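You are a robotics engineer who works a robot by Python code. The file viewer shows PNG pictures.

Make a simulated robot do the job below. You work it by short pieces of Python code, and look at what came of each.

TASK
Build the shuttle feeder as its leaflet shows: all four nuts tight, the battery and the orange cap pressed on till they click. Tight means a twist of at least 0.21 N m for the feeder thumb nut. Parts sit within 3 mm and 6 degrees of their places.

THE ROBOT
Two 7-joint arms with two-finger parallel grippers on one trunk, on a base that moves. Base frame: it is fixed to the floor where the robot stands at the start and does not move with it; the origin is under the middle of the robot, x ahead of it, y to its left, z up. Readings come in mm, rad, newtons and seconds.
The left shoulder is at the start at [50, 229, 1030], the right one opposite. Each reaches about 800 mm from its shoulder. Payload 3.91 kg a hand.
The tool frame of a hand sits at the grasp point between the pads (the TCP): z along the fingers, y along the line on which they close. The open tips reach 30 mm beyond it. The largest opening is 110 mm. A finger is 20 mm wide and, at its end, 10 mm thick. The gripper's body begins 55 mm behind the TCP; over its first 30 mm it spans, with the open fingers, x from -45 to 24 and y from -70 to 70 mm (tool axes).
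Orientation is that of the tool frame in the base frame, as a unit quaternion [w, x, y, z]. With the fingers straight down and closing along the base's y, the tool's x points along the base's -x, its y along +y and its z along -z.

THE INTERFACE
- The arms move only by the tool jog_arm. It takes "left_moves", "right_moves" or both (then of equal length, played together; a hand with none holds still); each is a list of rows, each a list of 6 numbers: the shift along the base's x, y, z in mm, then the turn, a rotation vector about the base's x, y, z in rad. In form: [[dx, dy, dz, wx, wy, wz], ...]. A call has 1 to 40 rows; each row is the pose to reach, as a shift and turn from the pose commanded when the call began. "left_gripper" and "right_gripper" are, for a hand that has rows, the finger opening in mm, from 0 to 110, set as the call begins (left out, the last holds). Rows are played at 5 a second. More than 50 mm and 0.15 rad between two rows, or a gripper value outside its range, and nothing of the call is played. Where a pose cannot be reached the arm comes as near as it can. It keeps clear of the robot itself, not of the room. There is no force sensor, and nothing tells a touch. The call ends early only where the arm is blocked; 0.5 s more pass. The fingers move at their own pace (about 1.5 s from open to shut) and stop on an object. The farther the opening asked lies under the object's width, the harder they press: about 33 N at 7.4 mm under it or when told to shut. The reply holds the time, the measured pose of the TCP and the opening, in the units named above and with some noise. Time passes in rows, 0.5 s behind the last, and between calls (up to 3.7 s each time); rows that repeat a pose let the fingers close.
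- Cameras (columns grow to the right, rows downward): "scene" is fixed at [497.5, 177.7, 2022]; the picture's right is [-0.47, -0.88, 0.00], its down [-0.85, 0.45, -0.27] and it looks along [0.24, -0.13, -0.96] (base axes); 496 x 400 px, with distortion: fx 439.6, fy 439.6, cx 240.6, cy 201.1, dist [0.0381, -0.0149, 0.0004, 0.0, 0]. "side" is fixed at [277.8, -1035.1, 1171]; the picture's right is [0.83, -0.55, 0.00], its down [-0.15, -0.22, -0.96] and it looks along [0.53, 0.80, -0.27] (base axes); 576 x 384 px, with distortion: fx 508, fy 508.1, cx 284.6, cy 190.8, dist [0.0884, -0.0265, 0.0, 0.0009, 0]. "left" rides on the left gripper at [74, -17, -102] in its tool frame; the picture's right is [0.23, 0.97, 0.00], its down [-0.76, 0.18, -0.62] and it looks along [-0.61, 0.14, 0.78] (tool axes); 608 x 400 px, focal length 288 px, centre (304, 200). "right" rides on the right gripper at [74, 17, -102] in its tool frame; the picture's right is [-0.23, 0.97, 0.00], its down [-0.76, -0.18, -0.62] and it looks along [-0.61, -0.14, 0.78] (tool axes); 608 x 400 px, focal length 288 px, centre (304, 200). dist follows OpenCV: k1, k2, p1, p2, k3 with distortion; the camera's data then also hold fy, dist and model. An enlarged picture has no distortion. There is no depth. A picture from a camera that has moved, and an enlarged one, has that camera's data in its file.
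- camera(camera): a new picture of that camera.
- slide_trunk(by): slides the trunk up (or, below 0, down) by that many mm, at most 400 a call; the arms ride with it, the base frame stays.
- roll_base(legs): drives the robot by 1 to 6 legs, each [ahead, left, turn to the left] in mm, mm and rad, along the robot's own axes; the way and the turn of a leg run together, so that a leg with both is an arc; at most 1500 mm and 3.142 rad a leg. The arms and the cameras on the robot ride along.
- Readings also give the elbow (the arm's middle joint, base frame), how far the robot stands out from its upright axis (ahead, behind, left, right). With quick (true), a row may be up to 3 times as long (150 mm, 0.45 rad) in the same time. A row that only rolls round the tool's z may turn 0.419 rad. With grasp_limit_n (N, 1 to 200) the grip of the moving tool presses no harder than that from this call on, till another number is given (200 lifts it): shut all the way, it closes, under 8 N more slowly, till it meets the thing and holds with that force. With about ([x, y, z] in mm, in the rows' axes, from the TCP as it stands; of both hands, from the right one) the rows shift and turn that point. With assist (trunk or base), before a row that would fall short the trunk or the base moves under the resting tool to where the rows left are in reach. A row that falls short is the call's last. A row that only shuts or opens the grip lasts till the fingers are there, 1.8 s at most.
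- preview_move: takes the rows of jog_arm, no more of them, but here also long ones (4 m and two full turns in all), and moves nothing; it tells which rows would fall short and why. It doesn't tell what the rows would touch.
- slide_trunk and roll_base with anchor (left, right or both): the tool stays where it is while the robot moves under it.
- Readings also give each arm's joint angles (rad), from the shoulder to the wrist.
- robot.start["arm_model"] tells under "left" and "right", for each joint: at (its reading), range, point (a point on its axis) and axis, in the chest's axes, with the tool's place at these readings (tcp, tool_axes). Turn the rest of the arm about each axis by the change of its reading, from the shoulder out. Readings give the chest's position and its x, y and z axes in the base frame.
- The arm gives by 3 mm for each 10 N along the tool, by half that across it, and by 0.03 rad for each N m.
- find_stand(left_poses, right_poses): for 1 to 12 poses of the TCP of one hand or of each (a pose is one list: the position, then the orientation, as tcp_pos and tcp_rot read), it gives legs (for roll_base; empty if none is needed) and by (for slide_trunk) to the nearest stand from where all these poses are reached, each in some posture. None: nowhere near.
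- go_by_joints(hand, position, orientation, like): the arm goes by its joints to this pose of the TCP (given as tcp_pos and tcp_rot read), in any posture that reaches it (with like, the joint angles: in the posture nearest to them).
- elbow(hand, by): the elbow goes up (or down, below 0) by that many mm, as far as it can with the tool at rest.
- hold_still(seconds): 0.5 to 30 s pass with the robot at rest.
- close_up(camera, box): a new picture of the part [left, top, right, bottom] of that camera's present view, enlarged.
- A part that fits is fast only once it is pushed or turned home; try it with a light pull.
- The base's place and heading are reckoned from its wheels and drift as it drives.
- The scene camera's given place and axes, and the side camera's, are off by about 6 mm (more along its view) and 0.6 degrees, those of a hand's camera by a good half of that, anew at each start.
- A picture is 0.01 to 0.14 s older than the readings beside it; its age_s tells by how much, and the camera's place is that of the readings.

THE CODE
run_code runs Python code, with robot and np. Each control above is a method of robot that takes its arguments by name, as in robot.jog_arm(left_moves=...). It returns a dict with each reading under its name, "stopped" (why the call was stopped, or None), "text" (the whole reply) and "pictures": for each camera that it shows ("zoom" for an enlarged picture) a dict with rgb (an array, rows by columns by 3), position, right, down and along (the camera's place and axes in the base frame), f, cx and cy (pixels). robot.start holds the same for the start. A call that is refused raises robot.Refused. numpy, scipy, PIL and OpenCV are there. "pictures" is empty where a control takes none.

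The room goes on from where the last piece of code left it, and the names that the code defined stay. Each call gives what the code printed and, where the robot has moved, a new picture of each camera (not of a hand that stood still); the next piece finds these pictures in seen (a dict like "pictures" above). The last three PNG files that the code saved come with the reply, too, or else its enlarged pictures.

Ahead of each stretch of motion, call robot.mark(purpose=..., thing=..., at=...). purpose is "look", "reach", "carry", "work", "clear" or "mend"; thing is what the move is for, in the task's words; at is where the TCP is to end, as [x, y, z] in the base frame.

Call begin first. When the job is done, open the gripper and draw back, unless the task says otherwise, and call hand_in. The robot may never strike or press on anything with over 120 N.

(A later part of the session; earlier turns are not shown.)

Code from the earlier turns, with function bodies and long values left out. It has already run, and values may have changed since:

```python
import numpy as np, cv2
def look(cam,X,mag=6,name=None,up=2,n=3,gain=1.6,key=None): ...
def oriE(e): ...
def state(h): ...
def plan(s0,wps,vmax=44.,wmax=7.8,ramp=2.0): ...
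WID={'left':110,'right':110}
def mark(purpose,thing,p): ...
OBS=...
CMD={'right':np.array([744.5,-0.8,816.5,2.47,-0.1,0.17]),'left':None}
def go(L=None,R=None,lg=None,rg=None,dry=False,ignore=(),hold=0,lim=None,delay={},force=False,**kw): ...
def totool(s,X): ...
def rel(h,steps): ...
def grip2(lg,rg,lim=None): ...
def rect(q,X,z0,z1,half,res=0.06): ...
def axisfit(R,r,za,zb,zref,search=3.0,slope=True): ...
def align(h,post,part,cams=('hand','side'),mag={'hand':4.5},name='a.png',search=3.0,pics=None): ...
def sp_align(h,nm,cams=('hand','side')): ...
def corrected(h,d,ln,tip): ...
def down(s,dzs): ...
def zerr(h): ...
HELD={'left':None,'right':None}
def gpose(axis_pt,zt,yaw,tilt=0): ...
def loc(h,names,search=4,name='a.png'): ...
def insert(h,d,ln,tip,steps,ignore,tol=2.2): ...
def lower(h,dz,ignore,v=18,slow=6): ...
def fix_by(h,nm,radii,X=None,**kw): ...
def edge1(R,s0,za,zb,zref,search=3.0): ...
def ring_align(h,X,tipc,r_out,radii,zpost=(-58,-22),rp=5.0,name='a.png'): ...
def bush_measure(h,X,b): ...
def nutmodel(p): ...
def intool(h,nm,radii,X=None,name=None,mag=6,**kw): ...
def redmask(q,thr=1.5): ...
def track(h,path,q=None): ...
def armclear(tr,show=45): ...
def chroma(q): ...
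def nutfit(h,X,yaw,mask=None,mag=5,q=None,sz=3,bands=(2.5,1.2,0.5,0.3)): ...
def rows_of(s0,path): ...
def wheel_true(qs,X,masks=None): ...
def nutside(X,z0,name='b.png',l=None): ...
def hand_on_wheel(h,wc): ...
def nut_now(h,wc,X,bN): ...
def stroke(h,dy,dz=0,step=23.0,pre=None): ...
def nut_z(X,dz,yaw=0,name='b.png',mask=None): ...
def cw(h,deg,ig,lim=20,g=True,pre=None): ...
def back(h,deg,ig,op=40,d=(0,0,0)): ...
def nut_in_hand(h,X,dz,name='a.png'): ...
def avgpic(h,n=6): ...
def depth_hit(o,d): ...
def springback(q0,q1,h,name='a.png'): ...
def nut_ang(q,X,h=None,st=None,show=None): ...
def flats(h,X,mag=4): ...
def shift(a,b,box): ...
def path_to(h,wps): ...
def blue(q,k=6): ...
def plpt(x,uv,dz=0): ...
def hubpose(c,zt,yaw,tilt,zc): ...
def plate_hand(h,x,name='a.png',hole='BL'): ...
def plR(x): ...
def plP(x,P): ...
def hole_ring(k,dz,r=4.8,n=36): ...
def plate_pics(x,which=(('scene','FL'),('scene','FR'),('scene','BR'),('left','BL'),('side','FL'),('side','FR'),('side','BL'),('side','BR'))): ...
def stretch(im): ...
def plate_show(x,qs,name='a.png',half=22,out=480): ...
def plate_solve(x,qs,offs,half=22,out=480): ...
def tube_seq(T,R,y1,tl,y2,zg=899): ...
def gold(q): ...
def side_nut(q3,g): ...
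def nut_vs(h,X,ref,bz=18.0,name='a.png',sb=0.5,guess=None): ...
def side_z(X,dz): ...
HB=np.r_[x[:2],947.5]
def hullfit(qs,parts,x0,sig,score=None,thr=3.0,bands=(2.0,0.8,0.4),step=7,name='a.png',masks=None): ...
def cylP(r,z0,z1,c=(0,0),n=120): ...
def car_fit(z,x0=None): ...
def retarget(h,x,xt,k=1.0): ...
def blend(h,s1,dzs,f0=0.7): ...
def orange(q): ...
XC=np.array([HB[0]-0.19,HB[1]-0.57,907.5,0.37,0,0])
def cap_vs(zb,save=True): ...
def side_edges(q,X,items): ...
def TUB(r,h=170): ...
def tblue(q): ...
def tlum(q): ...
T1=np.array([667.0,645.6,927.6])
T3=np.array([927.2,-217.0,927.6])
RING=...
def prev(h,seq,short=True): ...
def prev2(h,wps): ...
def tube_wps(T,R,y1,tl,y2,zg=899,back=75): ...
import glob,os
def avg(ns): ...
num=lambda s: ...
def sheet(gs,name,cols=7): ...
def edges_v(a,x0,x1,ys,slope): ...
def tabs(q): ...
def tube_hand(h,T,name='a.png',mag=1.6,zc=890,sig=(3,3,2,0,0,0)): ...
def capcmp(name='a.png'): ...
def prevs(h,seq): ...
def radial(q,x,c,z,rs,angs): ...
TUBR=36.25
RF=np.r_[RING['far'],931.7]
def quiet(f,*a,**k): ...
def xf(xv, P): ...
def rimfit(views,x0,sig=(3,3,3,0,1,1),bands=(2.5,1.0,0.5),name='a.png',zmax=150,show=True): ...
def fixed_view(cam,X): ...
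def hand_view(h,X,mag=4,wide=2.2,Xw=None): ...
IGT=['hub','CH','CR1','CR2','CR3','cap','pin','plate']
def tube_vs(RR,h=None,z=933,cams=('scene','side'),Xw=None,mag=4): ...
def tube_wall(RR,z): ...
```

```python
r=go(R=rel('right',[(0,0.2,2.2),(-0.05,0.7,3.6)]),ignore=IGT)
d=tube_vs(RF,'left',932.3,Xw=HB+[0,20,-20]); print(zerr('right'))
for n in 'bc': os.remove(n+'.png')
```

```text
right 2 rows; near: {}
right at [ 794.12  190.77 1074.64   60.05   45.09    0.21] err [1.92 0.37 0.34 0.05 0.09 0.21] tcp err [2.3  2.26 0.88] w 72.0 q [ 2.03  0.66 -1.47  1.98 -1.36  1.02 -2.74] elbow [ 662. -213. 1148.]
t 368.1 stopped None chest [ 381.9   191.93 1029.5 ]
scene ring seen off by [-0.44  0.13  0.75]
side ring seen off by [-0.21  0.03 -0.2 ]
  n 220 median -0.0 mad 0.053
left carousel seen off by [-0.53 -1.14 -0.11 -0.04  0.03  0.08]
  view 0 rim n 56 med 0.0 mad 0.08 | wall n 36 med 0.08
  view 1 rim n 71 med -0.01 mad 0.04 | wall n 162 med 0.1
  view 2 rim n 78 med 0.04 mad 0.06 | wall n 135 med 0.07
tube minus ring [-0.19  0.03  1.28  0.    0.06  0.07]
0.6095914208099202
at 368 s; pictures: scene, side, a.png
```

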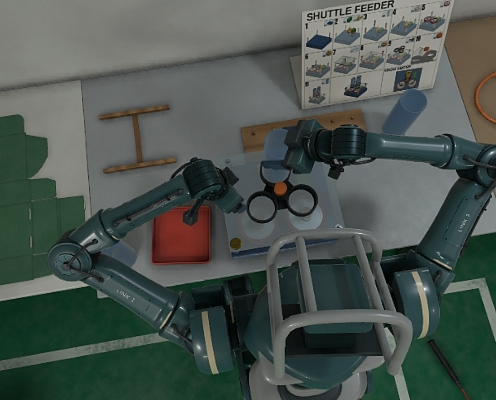

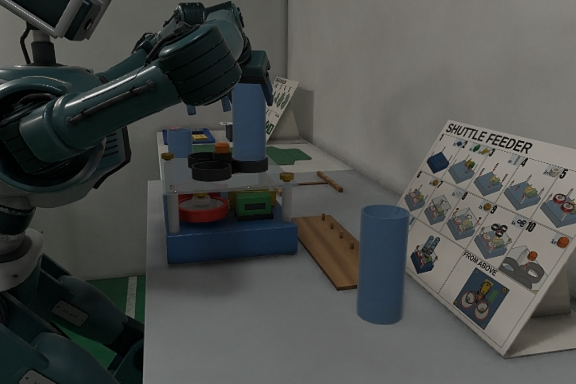

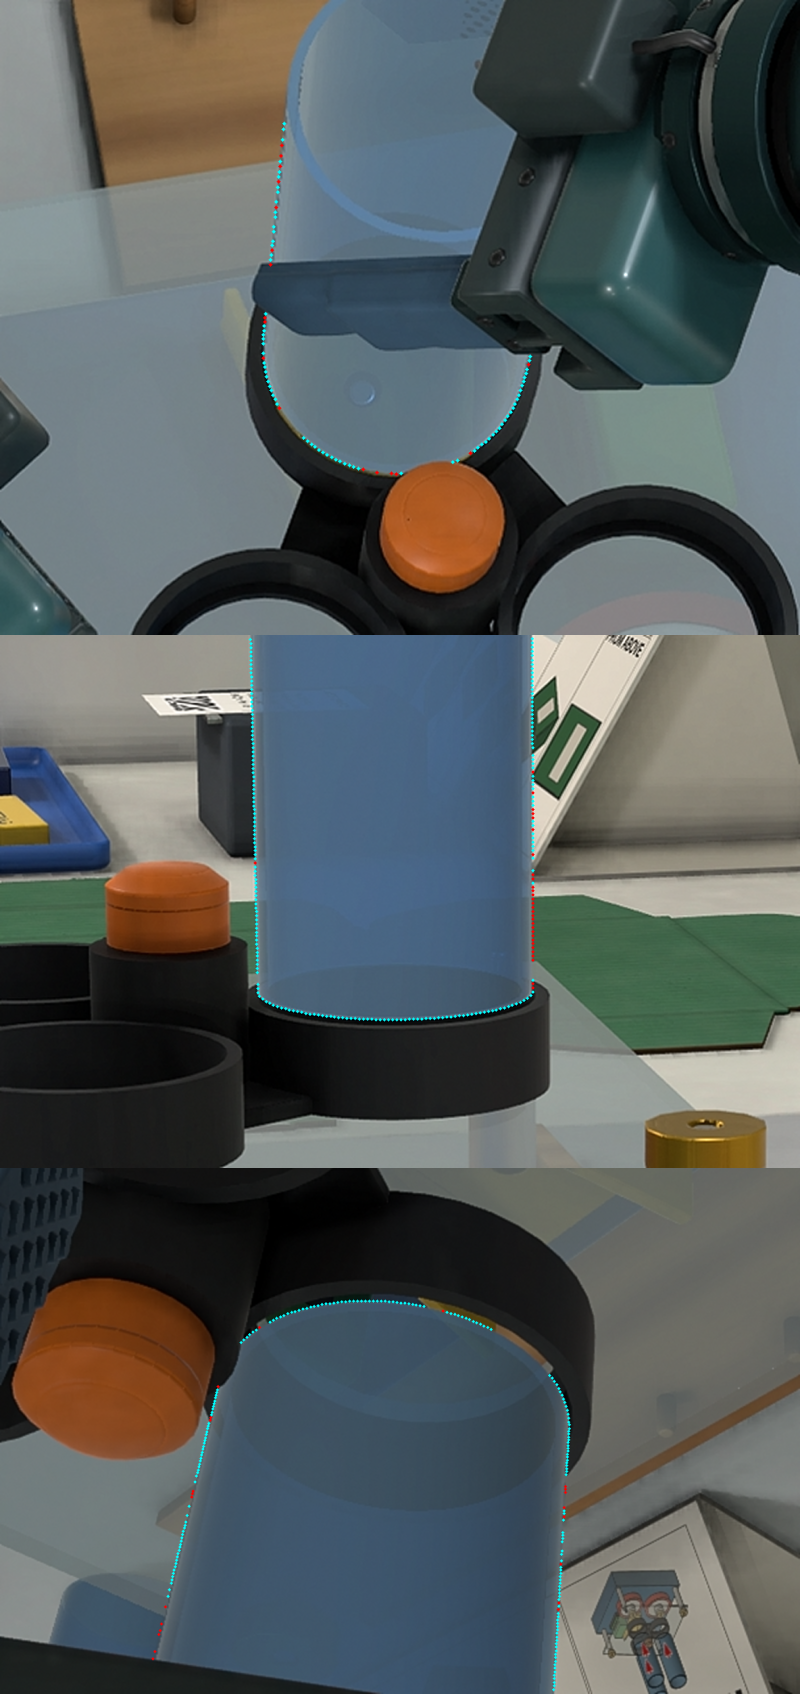

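```python
r=go(R=rel('right',[(0,0,-0.8),(0,0,-1.5),(0,0,-2.2),(0,0,-3.2),(0,0,-4.6)]),ignore=IGT)
q=look('side',RF+[0,0,10],6,'a.png',2,5,2.0); q=look('left',RF+[0,0,5],4,'b.png',2,4,1.5); print(zerr('right'))
```

```text
right 5 rows; near: {}
right at [ 793.11  190.28 1071.     60.28   45.03   -0.17] err [ 0.91 -0.12  1.3   0.28  0.03 -0.17] tcp err [1.95 2.04 0.78] w 72.0 q [ 2.02  0.66 -1.48  2.   -1.38  1.01 -2.73] elbow [ 665. -209. 1144.]
t 369.5 stopped None chest [ 381.9   191.93 1029.5 ]
1.038736972801189
at 369 s; pictures: scene, right, side, a.png, b.png
```

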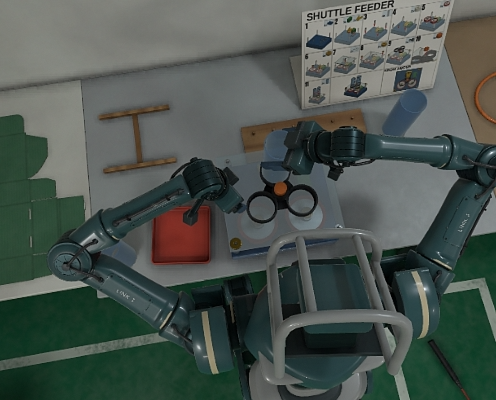

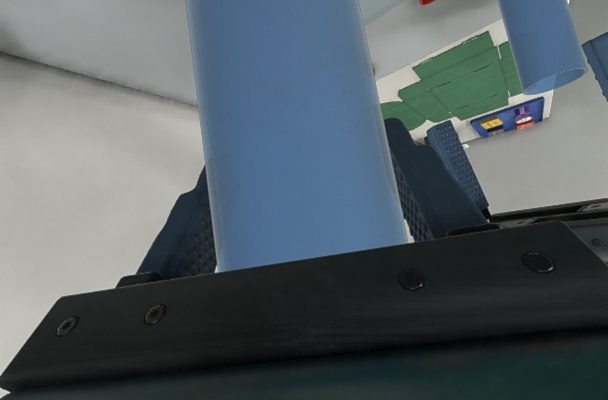

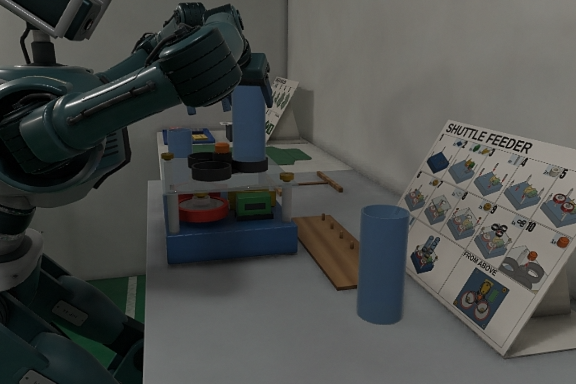

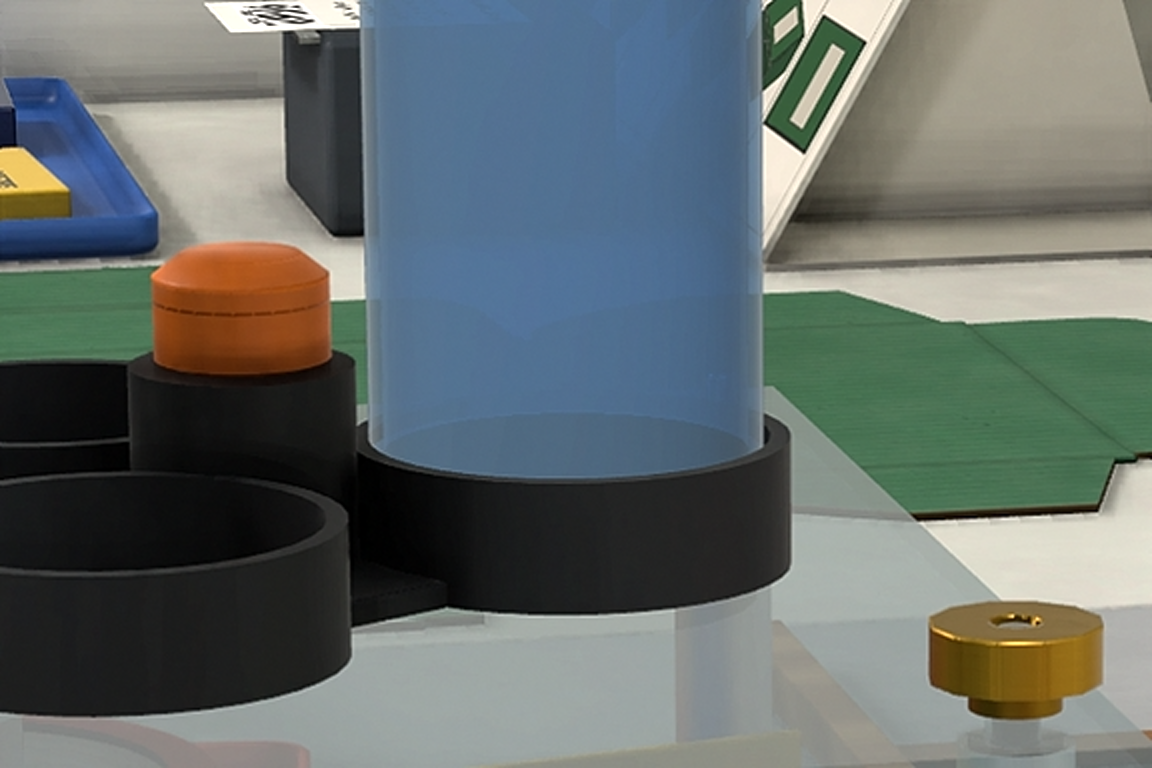

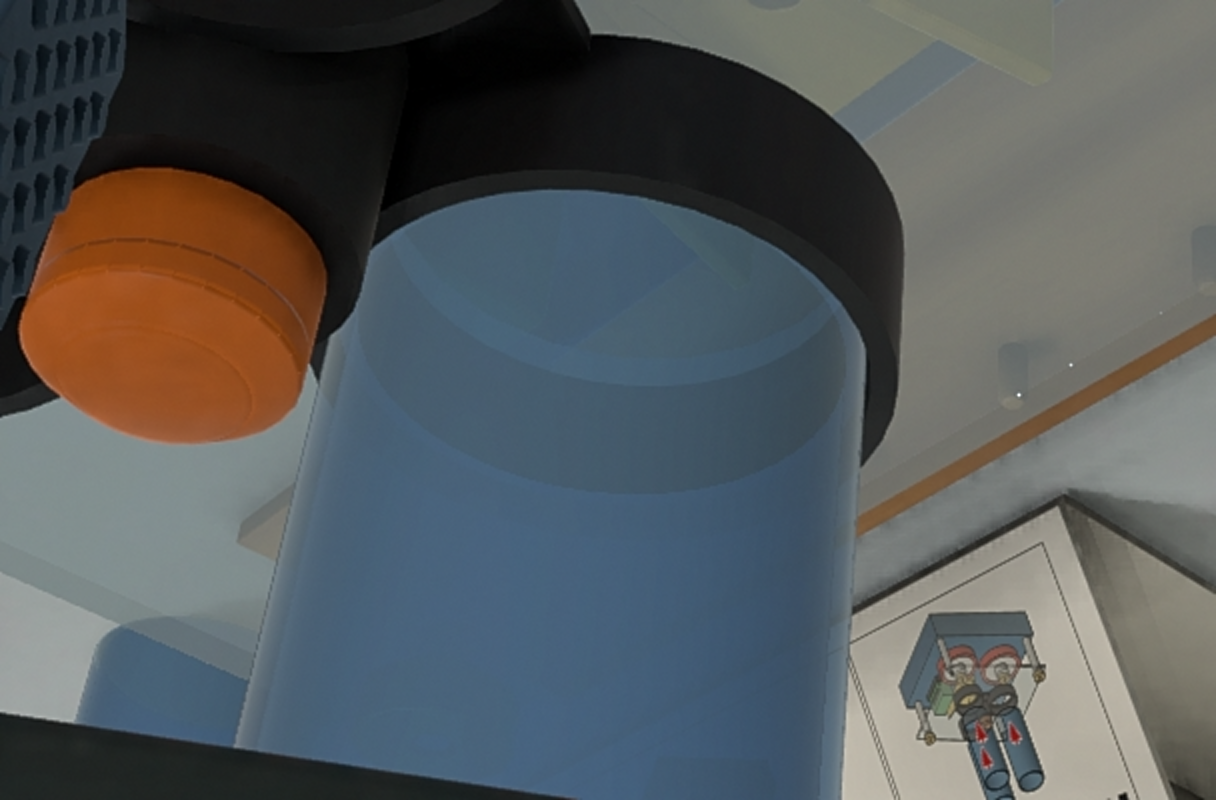

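```python
G1=np.array([666.0,645.0,899.0]); z15=oriE([-60,15,0])[:,2]
WL=[(G1-z15*112,-60,15,0,dict(r=32)),(G1,-60,15,0,dict(v=22))]
print(plan(CMD['left'],WL).round(0))
PR=rel('right',[(0.3,0,-3),(0.4,0,-8),(0.4,0,-13),(0.4,0,-16.5),(0.4,0,-18.5)])
mark('carry','far blue tube',PR[-1][:3])
r=go(L=WL,R=PR,ignore=IGT+['T1'])
print(zerr('right'))
q=look('side',RF+[0,0,10],6,'a.png',2,5,2.0)
```

```text
[[ 718.  335. 1047.  -60.   15.    0.]
 [ 712.  365. 1043.  -60.   15.    0.]
 [ 704.  406. 1038.  -60.   15.    0.]
 [ 696.  447. 1034.  -60.   15.    0.]
 [ 688.  488. 1029.  -60.   15.    0.]
 [ 679.  529. 1024.  -60.   15.    0.]
 [ 671.  571. 1019.  -60.   15.    0.]
 [ 663.  612. 1014.  -60.   15.    0.]
 [ 656.  650. 1008.  -60.   15.    0.]
 [ 654.  664.  991.  -60.   15.    0.]
 [ 656.  662.  970.  -60.   15.    0.]
 [ 659.  657.  950.  -60.   15.    0.]
 [ 662.  652.  929.  -60.   15.    0.]
 [ 665.  647.  909.  -60.   15.    0.]
 [ 666.  645.  899.  -60.   15.    0.]]
left 15 rows; near: {}
right 5 rows; near: {}
left at [666.57 643.94 897.95 -60.12  14.87  -0.26] err [ 0.57 -1.06 -1.05 -0.12 -0.13 -0.26] tcp err [ 0.91  0.01 -0.09] w 89.9 q [ 1.96  1.89 -1.68  2.07  1.79 -1.68 -0.82] elbow [359. 721. 998.]
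right at [ 794.44  191.17 1055.16   60.43   45.15   -0.17] err [ 1.84  0.77  3.96  0.43  0.15 -0.17] tcp err [2.   1.35 3.58] w 72.0 q [ 2.    0.67 -1.5   2.02 -1.42  0.98 -2.72] elbow [ 663. -214. 1133.]
t 372.9 stopped None chest [ 381.59  191.93 1029.3 ]
3.769972005946329
at 373 s; pictures: scene, right, left, side, a.png
```

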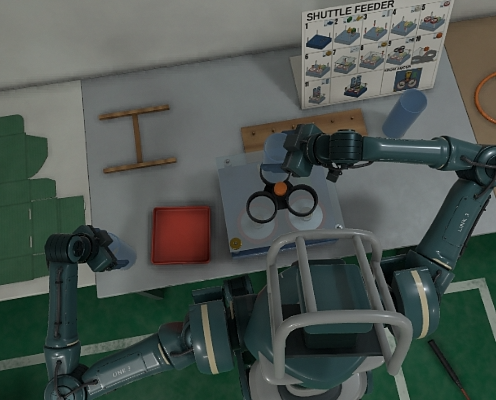

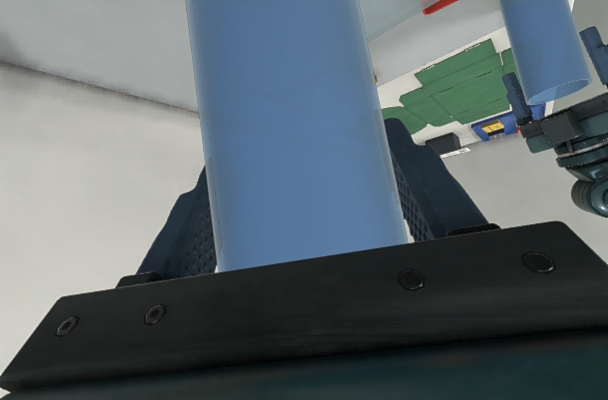

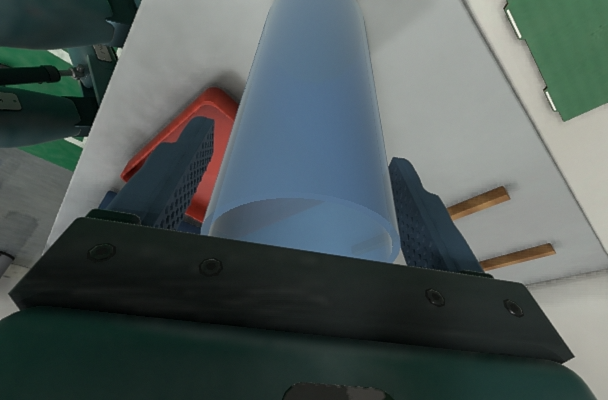

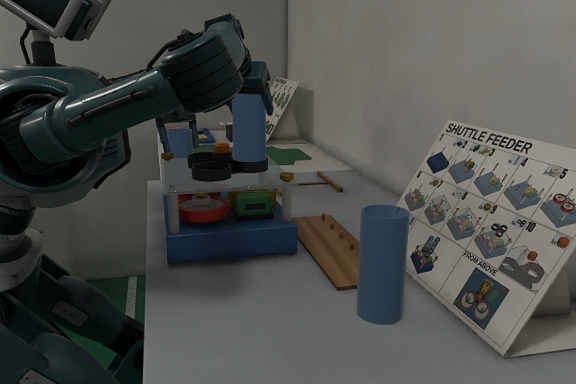

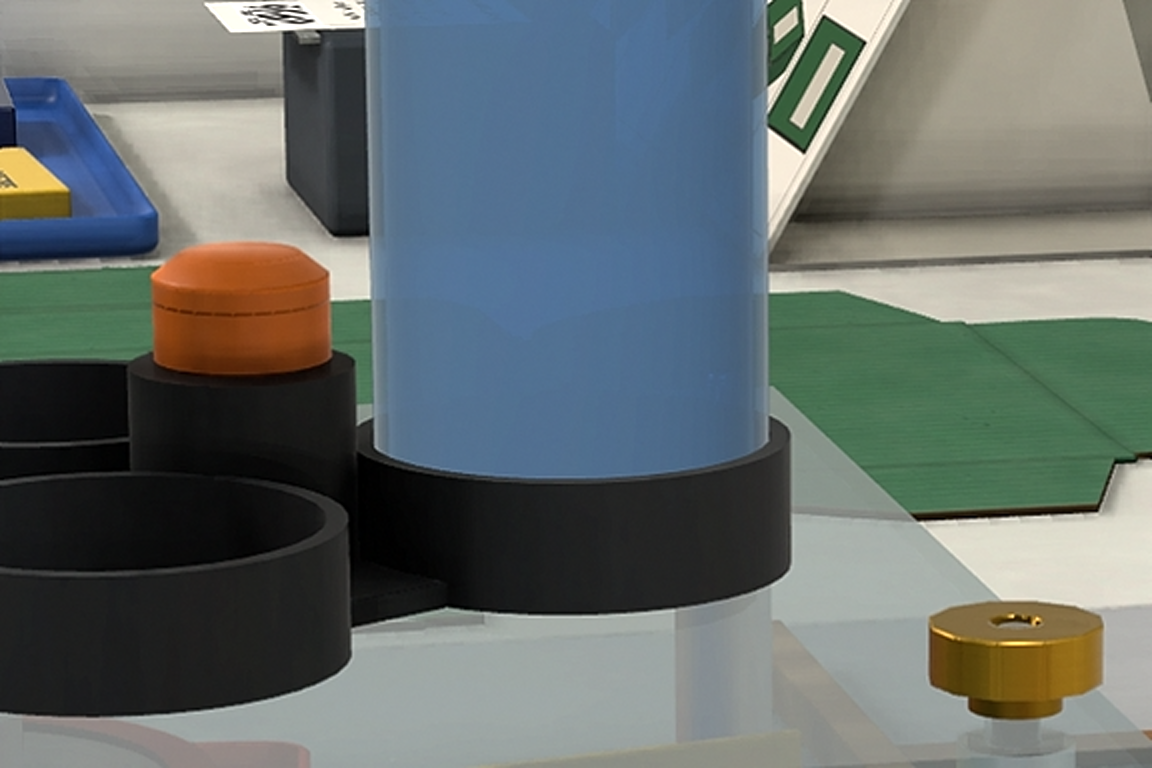

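```python
for tl in (15,20,25):
    for y1,y2 in ((0,35),(10,45),(20,60)):
        seq=[[765,130,1115,55,42,0],[880,-120,1080,y1+10,tl,0],[*T3[:2],1000,y1,tl,0],[*T3[:2],899,y1,tl,0],[*T3[:2],960,y1,tl,0],[*(0.4*T3[:2]+0.6*RING['R']),1086,0.5*(y2+y1),tl,0],[*RING['R'],1085,y2,tl,0],[*RING['R'],1053,y2,tl,0]]
        print('T3',tl,y1,y2,prevs('right',seq))
xt1,stl=tube_hand('left',T1,'b.png',1.0,880); print(xt1,stl,'grasp point in tool',totool(stl,np.r_[xt1[:2],xt1[2]+141.4]))
```

```text
T3 15 0 35 ok
T3 15 10 45 short: row 3 (row 3: joint 7 at its end (1 is at the shoulder); short by 10.0 mm and 0.0 rad; another posture of the arm reaches
T3 15 20 60 short: row 2, 3, 4, 5, 6 (row 2: joint 6, 7 at its end (1 is at the shoulder); short by 23.0 mm and 0.052 rad; another posture o
T3 20 0 35 ok
T3 20 10 45 ok
T3 20 20 60 short: row 2, 3, 4, 5, 6 (row 2: joint 7 at its end (1 is at the shoulder); short by 19.0 mm and 0.035 rad; another posture of t
T3 25 0 35 ok
T3 25 10 45 ok
T3 25 20 60 short: row 2, 3, 4, 5, 6 (row 2: joint 7 at its end (1 is at the shoulder); short by 17.0 mm and 0.035 rad; another posture of t
  n 136 median 0.01 mad 0.157
[665.93 644.03 757.3    0.     0.     0.  ] [666.57 643.94 897.95 -60.12  14.87  -0.26] grasp point in tool [ 0.2  -0.51 -0.83]
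at 373 s; pictures: scene, side, b.png
```

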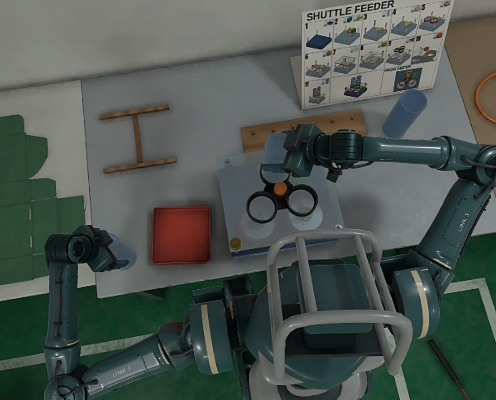

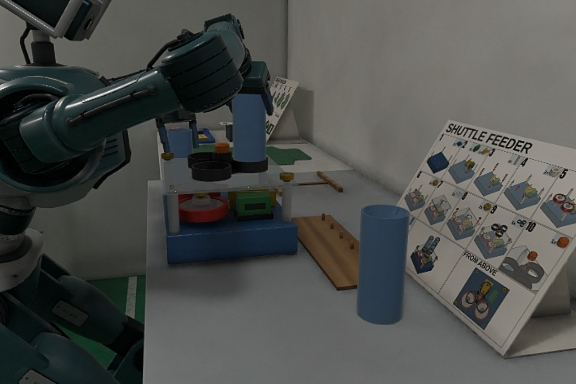

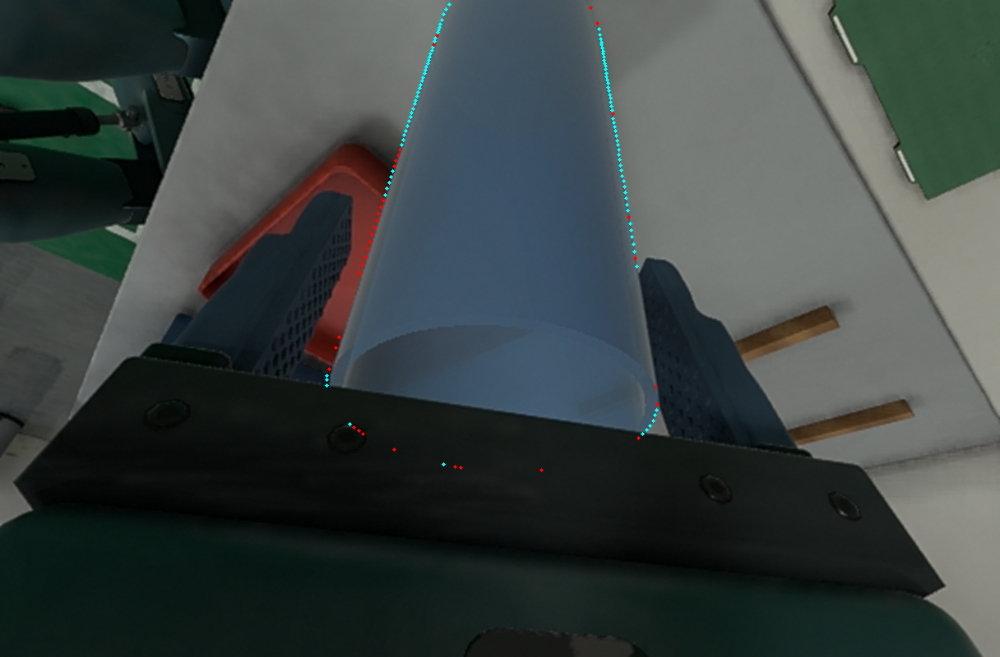

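```python
HELD['right']=None; OBS['T2']=('c',*RING['far'],36.3,1082.7)
G3=np.array([925.0,-217.6,899.0]); z3=oriE([0,15,0])[:,2]; zr=oriE(CMD['right'][3:])[:,2]
WR=[(CMD['right'][:3]-zr*110,60,45,0,dict(r=22,v=36)),(G3-z3*125,0,15,0,dict(r=40)),(G3,0,15,0,dict(v=22))]
P=plan(CMD['right'],WR); print(P.round(0))
WID['right']=90
r=go(R=WR,rg=90,delay={'right':4},dry=True)
print(armclear(track('right',P)))
```

```text
[[ 789.  184. 1059.   60.   45.    0.]
 [ 778.  165. 1080.   60.   45.    0.]
 [ 766.  144. 1105.   60.   45.    0.]
 [ 758.  117. 1124.   59.   44.    0.]
 [ 772.   78. 1115.   52.   41.    0.]
 [ 788.   40. 1102.   45.   38.    0.]
 [ 803.    2. 1090.   39.   34.    0.]
 [ 819.  -37. 1078.   32.   31.    0.]
 [ 834.  -75. 1066.   25.   28.    0.]
 [ 850. -113. 1053.   18.   24.    0.]
 [ 866. -151. 1041.   12.   21.    0.]
 [ 881. -189. 1028.    5.   18.    0.]
 [ 892. -210. 1011.    1.   16.    0.]
 [ 900. -217.  992.    0.   15.    0.]
 [ 906. -218.  972.    0.   15.    0.]
 [ 911. -218.  951.    0.   15.    0.]
 [ 917. -218.  930.    0.   15.    0.]
 [ 922. -218.  909.    0.   15.    0.]
 [ 925. -218.  899.    0.   15.    0.]]
right 23 rows; near: {'finger/T3': (8.3, 21.8), 'finger/T2': (6.8, 0.0), 'body/T2': (7.0, 0.0)}
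{}
at 373 s; pictures: scene, side
```

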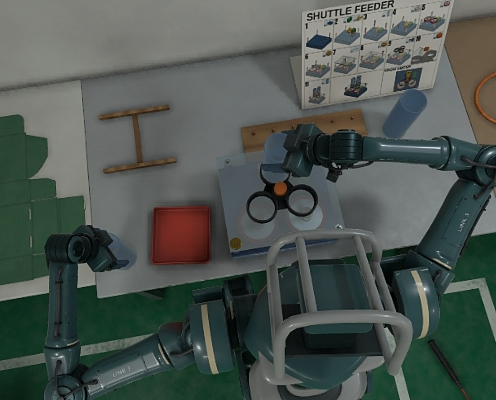

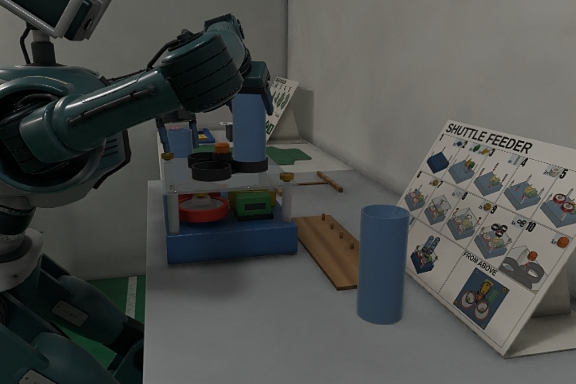

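```python
mark('reach','left blue tube',G1)
r=go(L=rel('left',[(0,0,0)]),R=rel('right',[(0,0,0)]),lg=0,rg=90,lim=20,ignore=['T1','T2'])
print(r['left_gripper'] if 'left_gripper' in r else [k for k in r])
```

```text
left 1 rows; near: {}
right 1 rows; near: {}
left at [666.93 643.95 897.87 -60.12  14.88  -0.24] err [ 0.93 -1.05 -1.13 -0.12 -0.12 -0.24] tcp err [ 1.26 -0.09 -0.09] w 71.9 q [ 1.96  1.89 -1.68  2.07  1.79 -1.68 -0.82] elbow [359. 721. 998.]
right at [ 793.84  191.42 1051.56   60.37   45.06   -0.12] err [ 1.24  1.02  0.36  0.37  0.06 -0.12] tcp err [3.23 0.5  0.58] w 89.7 q [ 1.99  0.67 -1.5   2.03 -1.43  0.98 -2.72] elbow [ 666. -216. 1133.]
t 374.0 stopped None chest [ 381.81  191.9  1029.3 ]
['stopped', 'text', 'time', 'left_tcp_pos', 'left_tcp_rot', 'left_width', 'left_joint angles', 'left_elbow', 'right_tcp_pos', 'right_tcp_rot', 'right_width', 'right_joint angles', 'right_elbow', "left joints allow a turn about the tool's z of", "right joints allow a turn about the tool's z of", 'trunk travel left (down, up)', 'robot x, y, heading', 'stands out', 'chest position', 'chest axes', 'pictures']
at 374 s; pictures: scene, right, left, side
```

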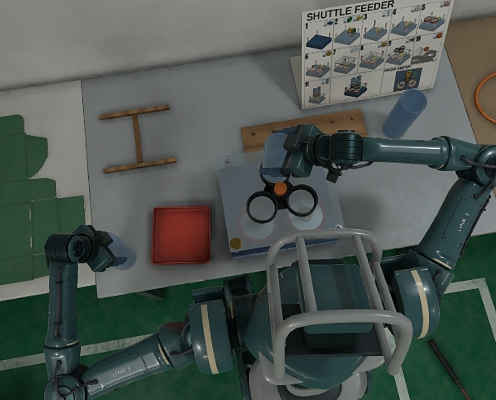

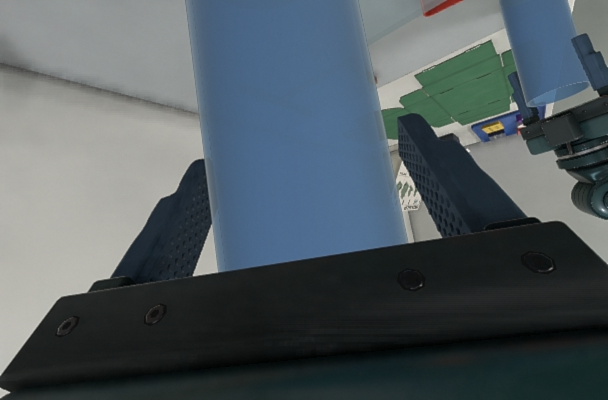

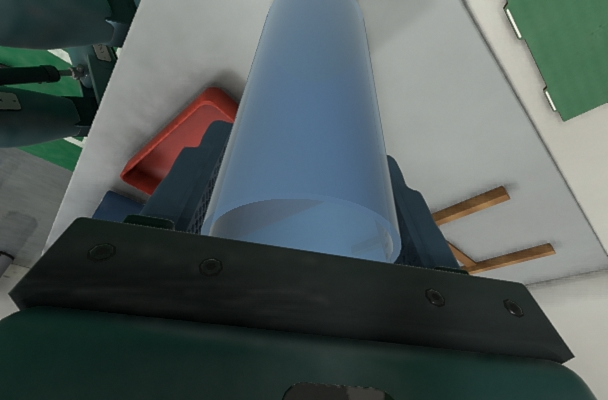

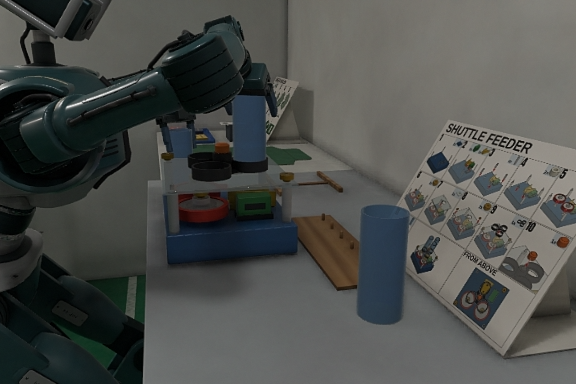

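```python
st=state('left'); HELD['left']=np.array([totool(st,p) for p in np.vstack([cylP(TUBR,z,z+42,[666.6,644.2],16) for z in (757.0,842,885)])]); OBS.pop('T1',None)
WL=[([666,645,985],-60,15,0,dict(r=50)),([688,440,1086],-42,15,0,dict(r=50)),([702.6,243,1086],-25,15,0,dict(r=8)),([702.9,240.8,1077],-25,15,0,dict(v=10))]
PL=plan(CMD['left'],WL); print(PL.round(0))
r=go(L=WL,R=WR,dry=True,ignore=['table'])
print(armclear(track('left',PL)))
```

```text
[[ 666.  645.  909.  -60.   15.    0.]
 [ 666.  645.  938.  -60.   15.    0.]
 [ 667.  635.  977.  -59.   15.    0.]
 [ 670.  605. 1005.  -56.   15.    0.]
 [ 674.  568. 1023.  -53.   15.    0.]
 [ 678.  532. 1041.  -50.   15.    0.]
 [ 682.  495. 1059.  -47.   15.    0.]
 [ 686.  457. 1075.  -44.   15.    0.]
 [ 690.  417. 1084.  -40.   15.    0.]
 [ 693.  376. 1086.  -36.   15.    0.]
 [ 696.  335. 1086.  -33.   15.    0.]
 [ 699.  294. 1086.  -29.   15.    0.]
 [ 701.  259. 1086.  -26.   15.    0.]
 [ 703.  244. 1083.  -25.   15.    0.]
 [ 703.  241. 1077.  -25.   15.    0.]]
left 15 rows; near: {'held/hub': (13.1, 15.0), 'held/CH': (4.4, 15.0), 'held/CR2': (4.3, 15.0), 'held/cap': (8.4, 15.0)}
right 19 rows; near: {'finger/T3': (8.3, 17.8), 'finger/T2': (6.8, 0.0), 'body/T2': (7.0, 0.0)}
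{}
at 374 s; pictures: scene, side
```

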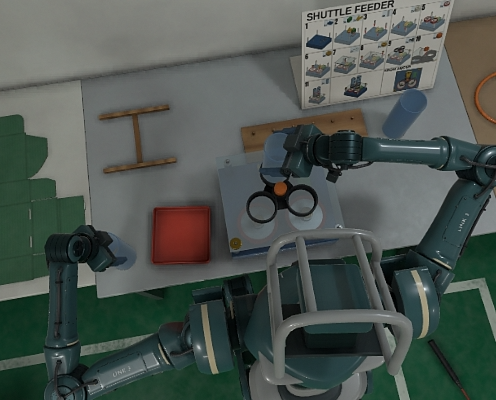

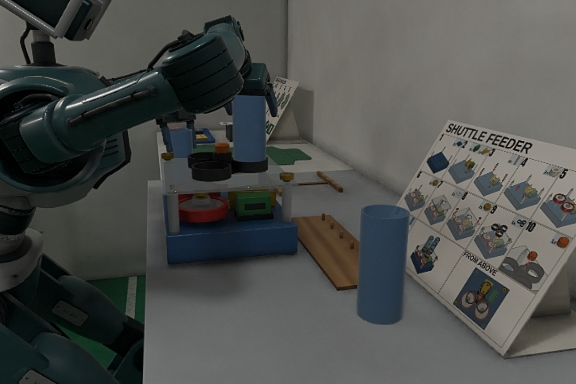

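```python
mark('carry','left blue tube',[703,240.8,1054])
r=go(L=WL,R=WR,ignore=['table'])
RL=np.r_[RING['L'],931.7]
qs=look('scene',RL+[0,0,25],6,'a.png',2,5,1.8); qd=look('side',RL+[0,0,15],6,'b.png',2,5,1.8); ql=look('left',RL+[0,0,5],1.8,'c.png',2,4,1.3)
```

```text
left 15 rows; near: {'held/hub': (13.1, 15.0), 'held/CH': (4.4, 15.0), 'held/CR2': (4.3, 15.0), 'held/cap': (8.4, 15.0)}
right 19 rows; near: {'finger/T3': (8.3, 17.8), 'finger/T2': (6.8, 0.0), 'body/T2': (7.0, 0.0)}
left at [ 704.01  239.56 1075.66  -25.12   15.16   -0.12] err [ 1.11 -1.24 -1.34 -0.12  0.16 -0.12] tcp err [ 2.08 -1.35  0.39] w 72.4 q [ 2.28  0.52 -1.48  2.    2.08 -1.57  1.1 ] elbow [ 645.  557. 1213.]
right at [ 926.61 -216.18  899.53    0.24   15.06   -0.13] err [ 1.61  1.42  0.53  0.24  0.06 -0.13] tcp err [1.24 0.5  0.07] w 89.7 q [ 1.84  1.07 -1.78  1.43 -1.54  1.36 -2.79] elbow [ 590. -302. 1066.]
t 378.2 stopped None chest [ 382.54  191.94 1028.3 ]
at 378 s; pictures: scene, right, left, side, a.png, b.png, c.png
```

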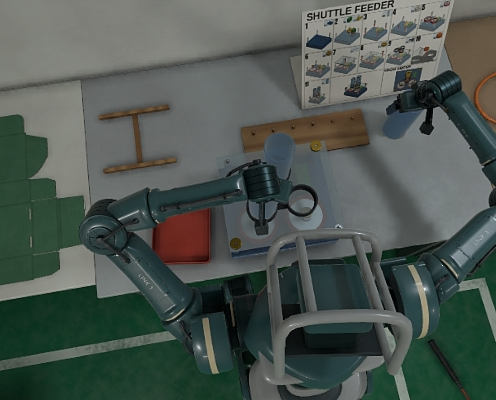

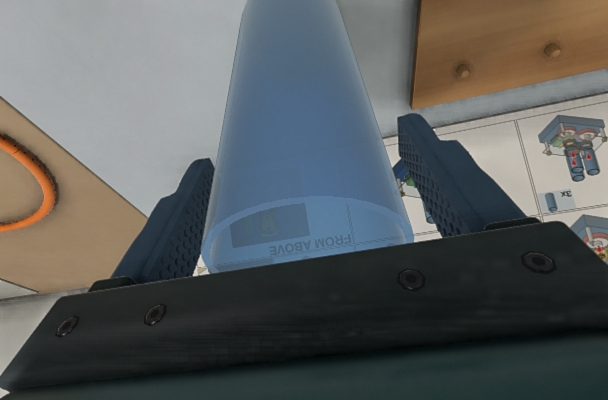

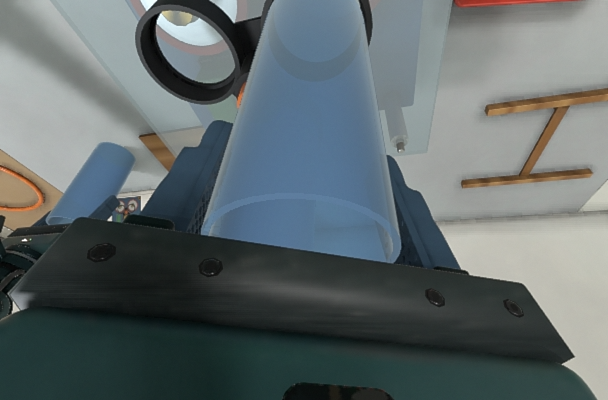

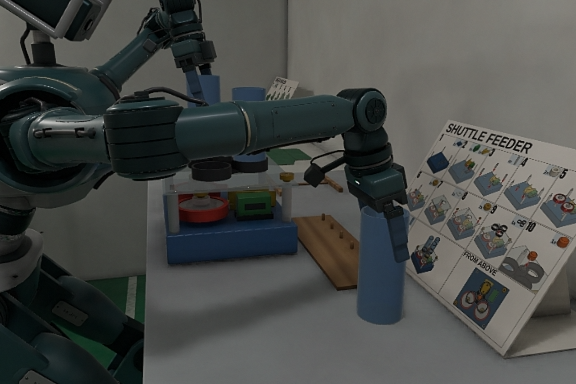

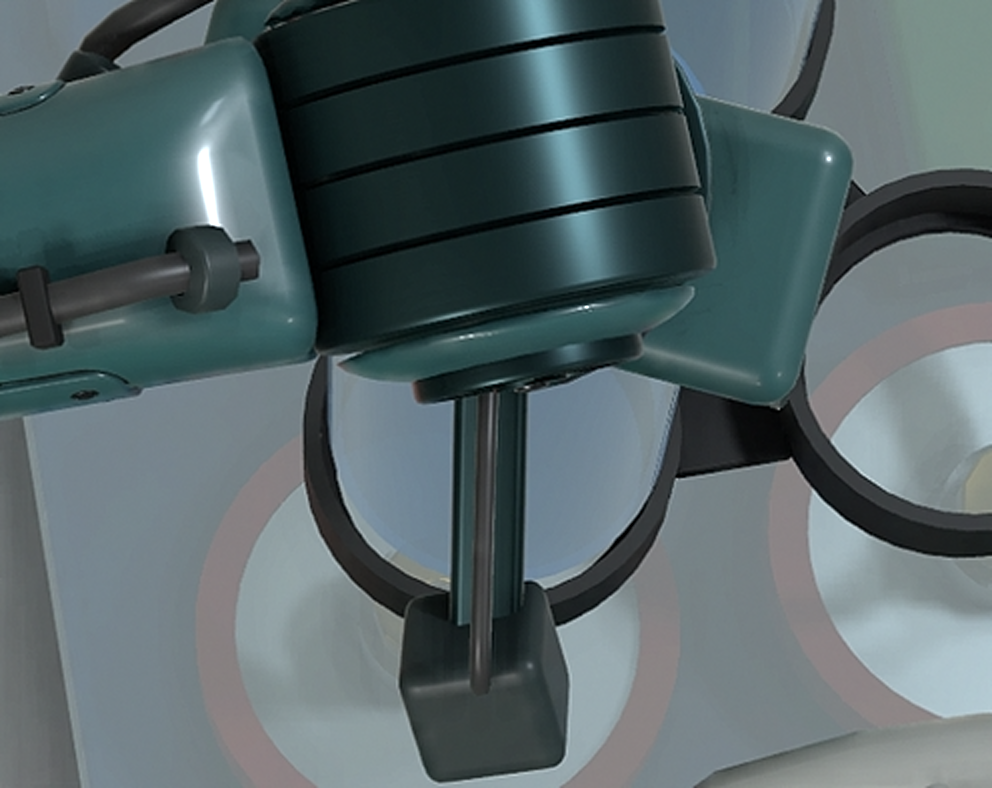

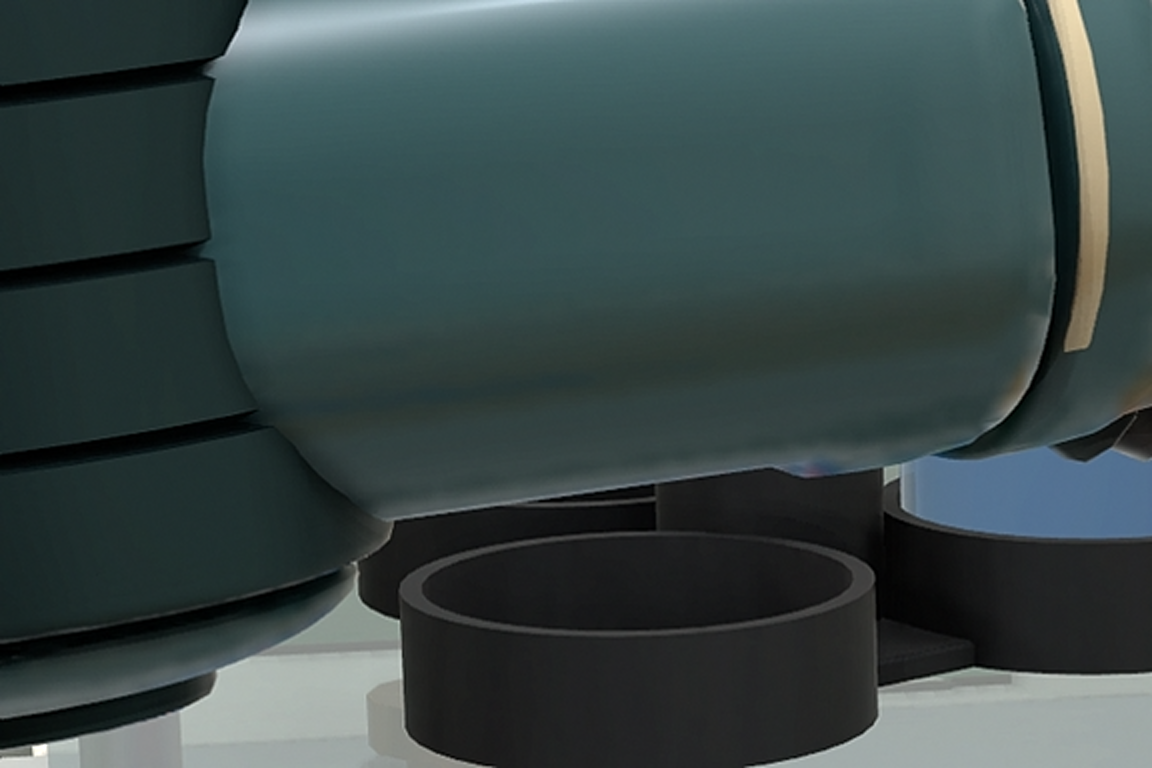

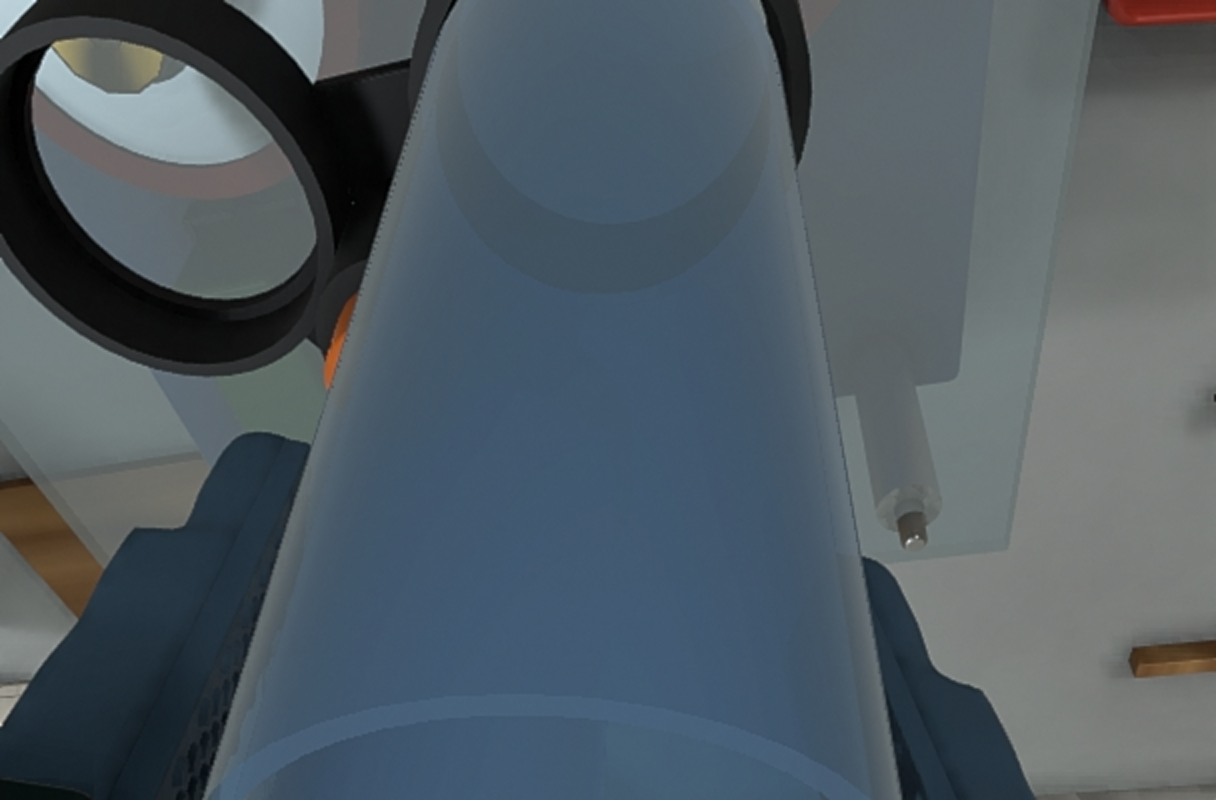

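```python
xt3,st3=tube_hand('right',T3,'b.png',1.0,880); gp=totool(st3,np.r_[xt3[:2],xt3[2]+141.4]); print(xt3,'grasp point in tool',gp)
if abs(gp[1])<2 and abs(gp[0])<4:
    mark('reach','right blue tube',G3)
    r=go(R=rel('right',[(0,0,0)]),rg=0,lim=20,ignore=['T3'])
```

```text
n 135 median -0.06 mad 0.108
[ 927.95 -216.46  757.74    0.      0.      0.  ] grasp point in tool [-1.19 -0.28  0.73]
right 1 rows; near: {}
right at [ 926.59 -216.08  899.45    0.23   15.07   -0.12] err [ 1.59  1.52  0.45  0.23  0.07 -0.12] tcp err [ 1.34  0.54 -0.03] w 72.1 q [ 1.84  1.07 -1.78  1.43 -1.54  1.36 -2.79] elbow [ 590. -302. 1066.]
t 379.4 stopped None chest [ 382.63  191.97 1028.3 ]
at 379 s; pictures: scene, right, side, b.png
```

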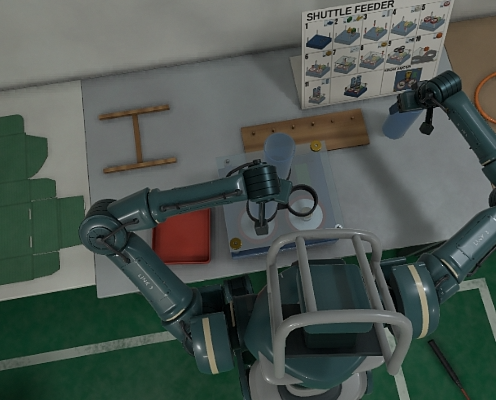

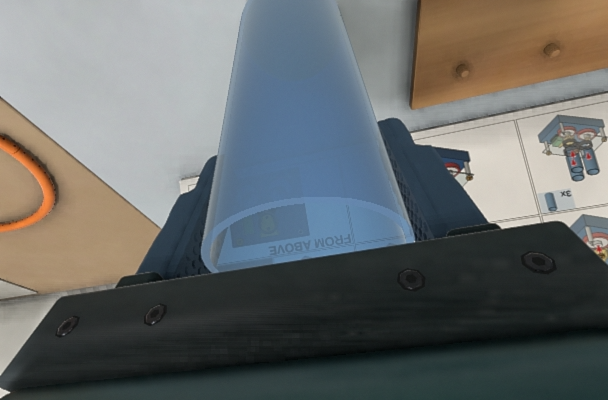

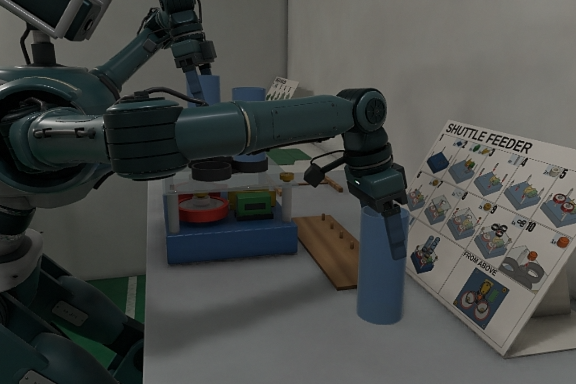

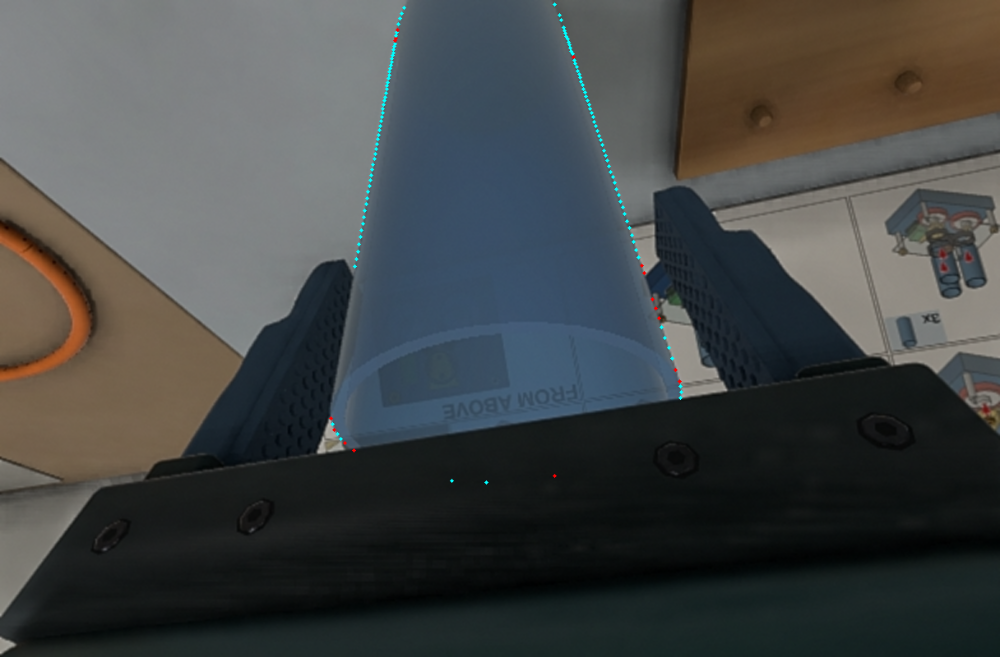

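```python
st=state('right'); HELD['right']=np.array([totool(st,p) for p in np.vstack([cylP(TUBR,z,z+42,[927.6,-216.4],16) for z in (757.6,842,885.6)])]); OBS.pop('T3',None)
WR=[([925,-217.6,985],0,15,0,dict(r=50)),([835,-75,1084],20,15,0,dict(r=30)),([795,-10,1086],28,15,0)]
r=go(R=WR,dry=True,ignore=['table'])
print(armclear(track('right',plan(CMD['right'],WR))))
mark('carry','right blue tube',[702.5,136.5,1054])
r=go(R=WR,ignore=['table'])
XC3=car_fit(907.5,XC); print(XC3-XC)
```

```text
right 10 rows; near: {}
{}
right 10 rows; near: {}
right at [ 795.33  -10.58 1086.66   28.23   15.08   -0.29] err [ 0.33 -0.58  0.66  0.23  0.08 -0.29] tcp err [ 0.34  1.22 -0.48] w 72.1 q [ 2.18  0.89 -1.54  1.83 -1.19  1.72 -2.61] elbow [ 605. -265. 1153.]
t 381.8 stopped None chest [ 382.73  192.   1028.8 ]
  n 170 median 0.01 mad 0.054
  n 126 median -0.03 mad 0.084
carousel [ -0.4   -0.52 907.43   0.39  -0.04  -0.04]
[-0.21  0.05 -0.07  0.02 -0.04 -0.04]
at 382 s; pictures: scene, right, side, a.png
```

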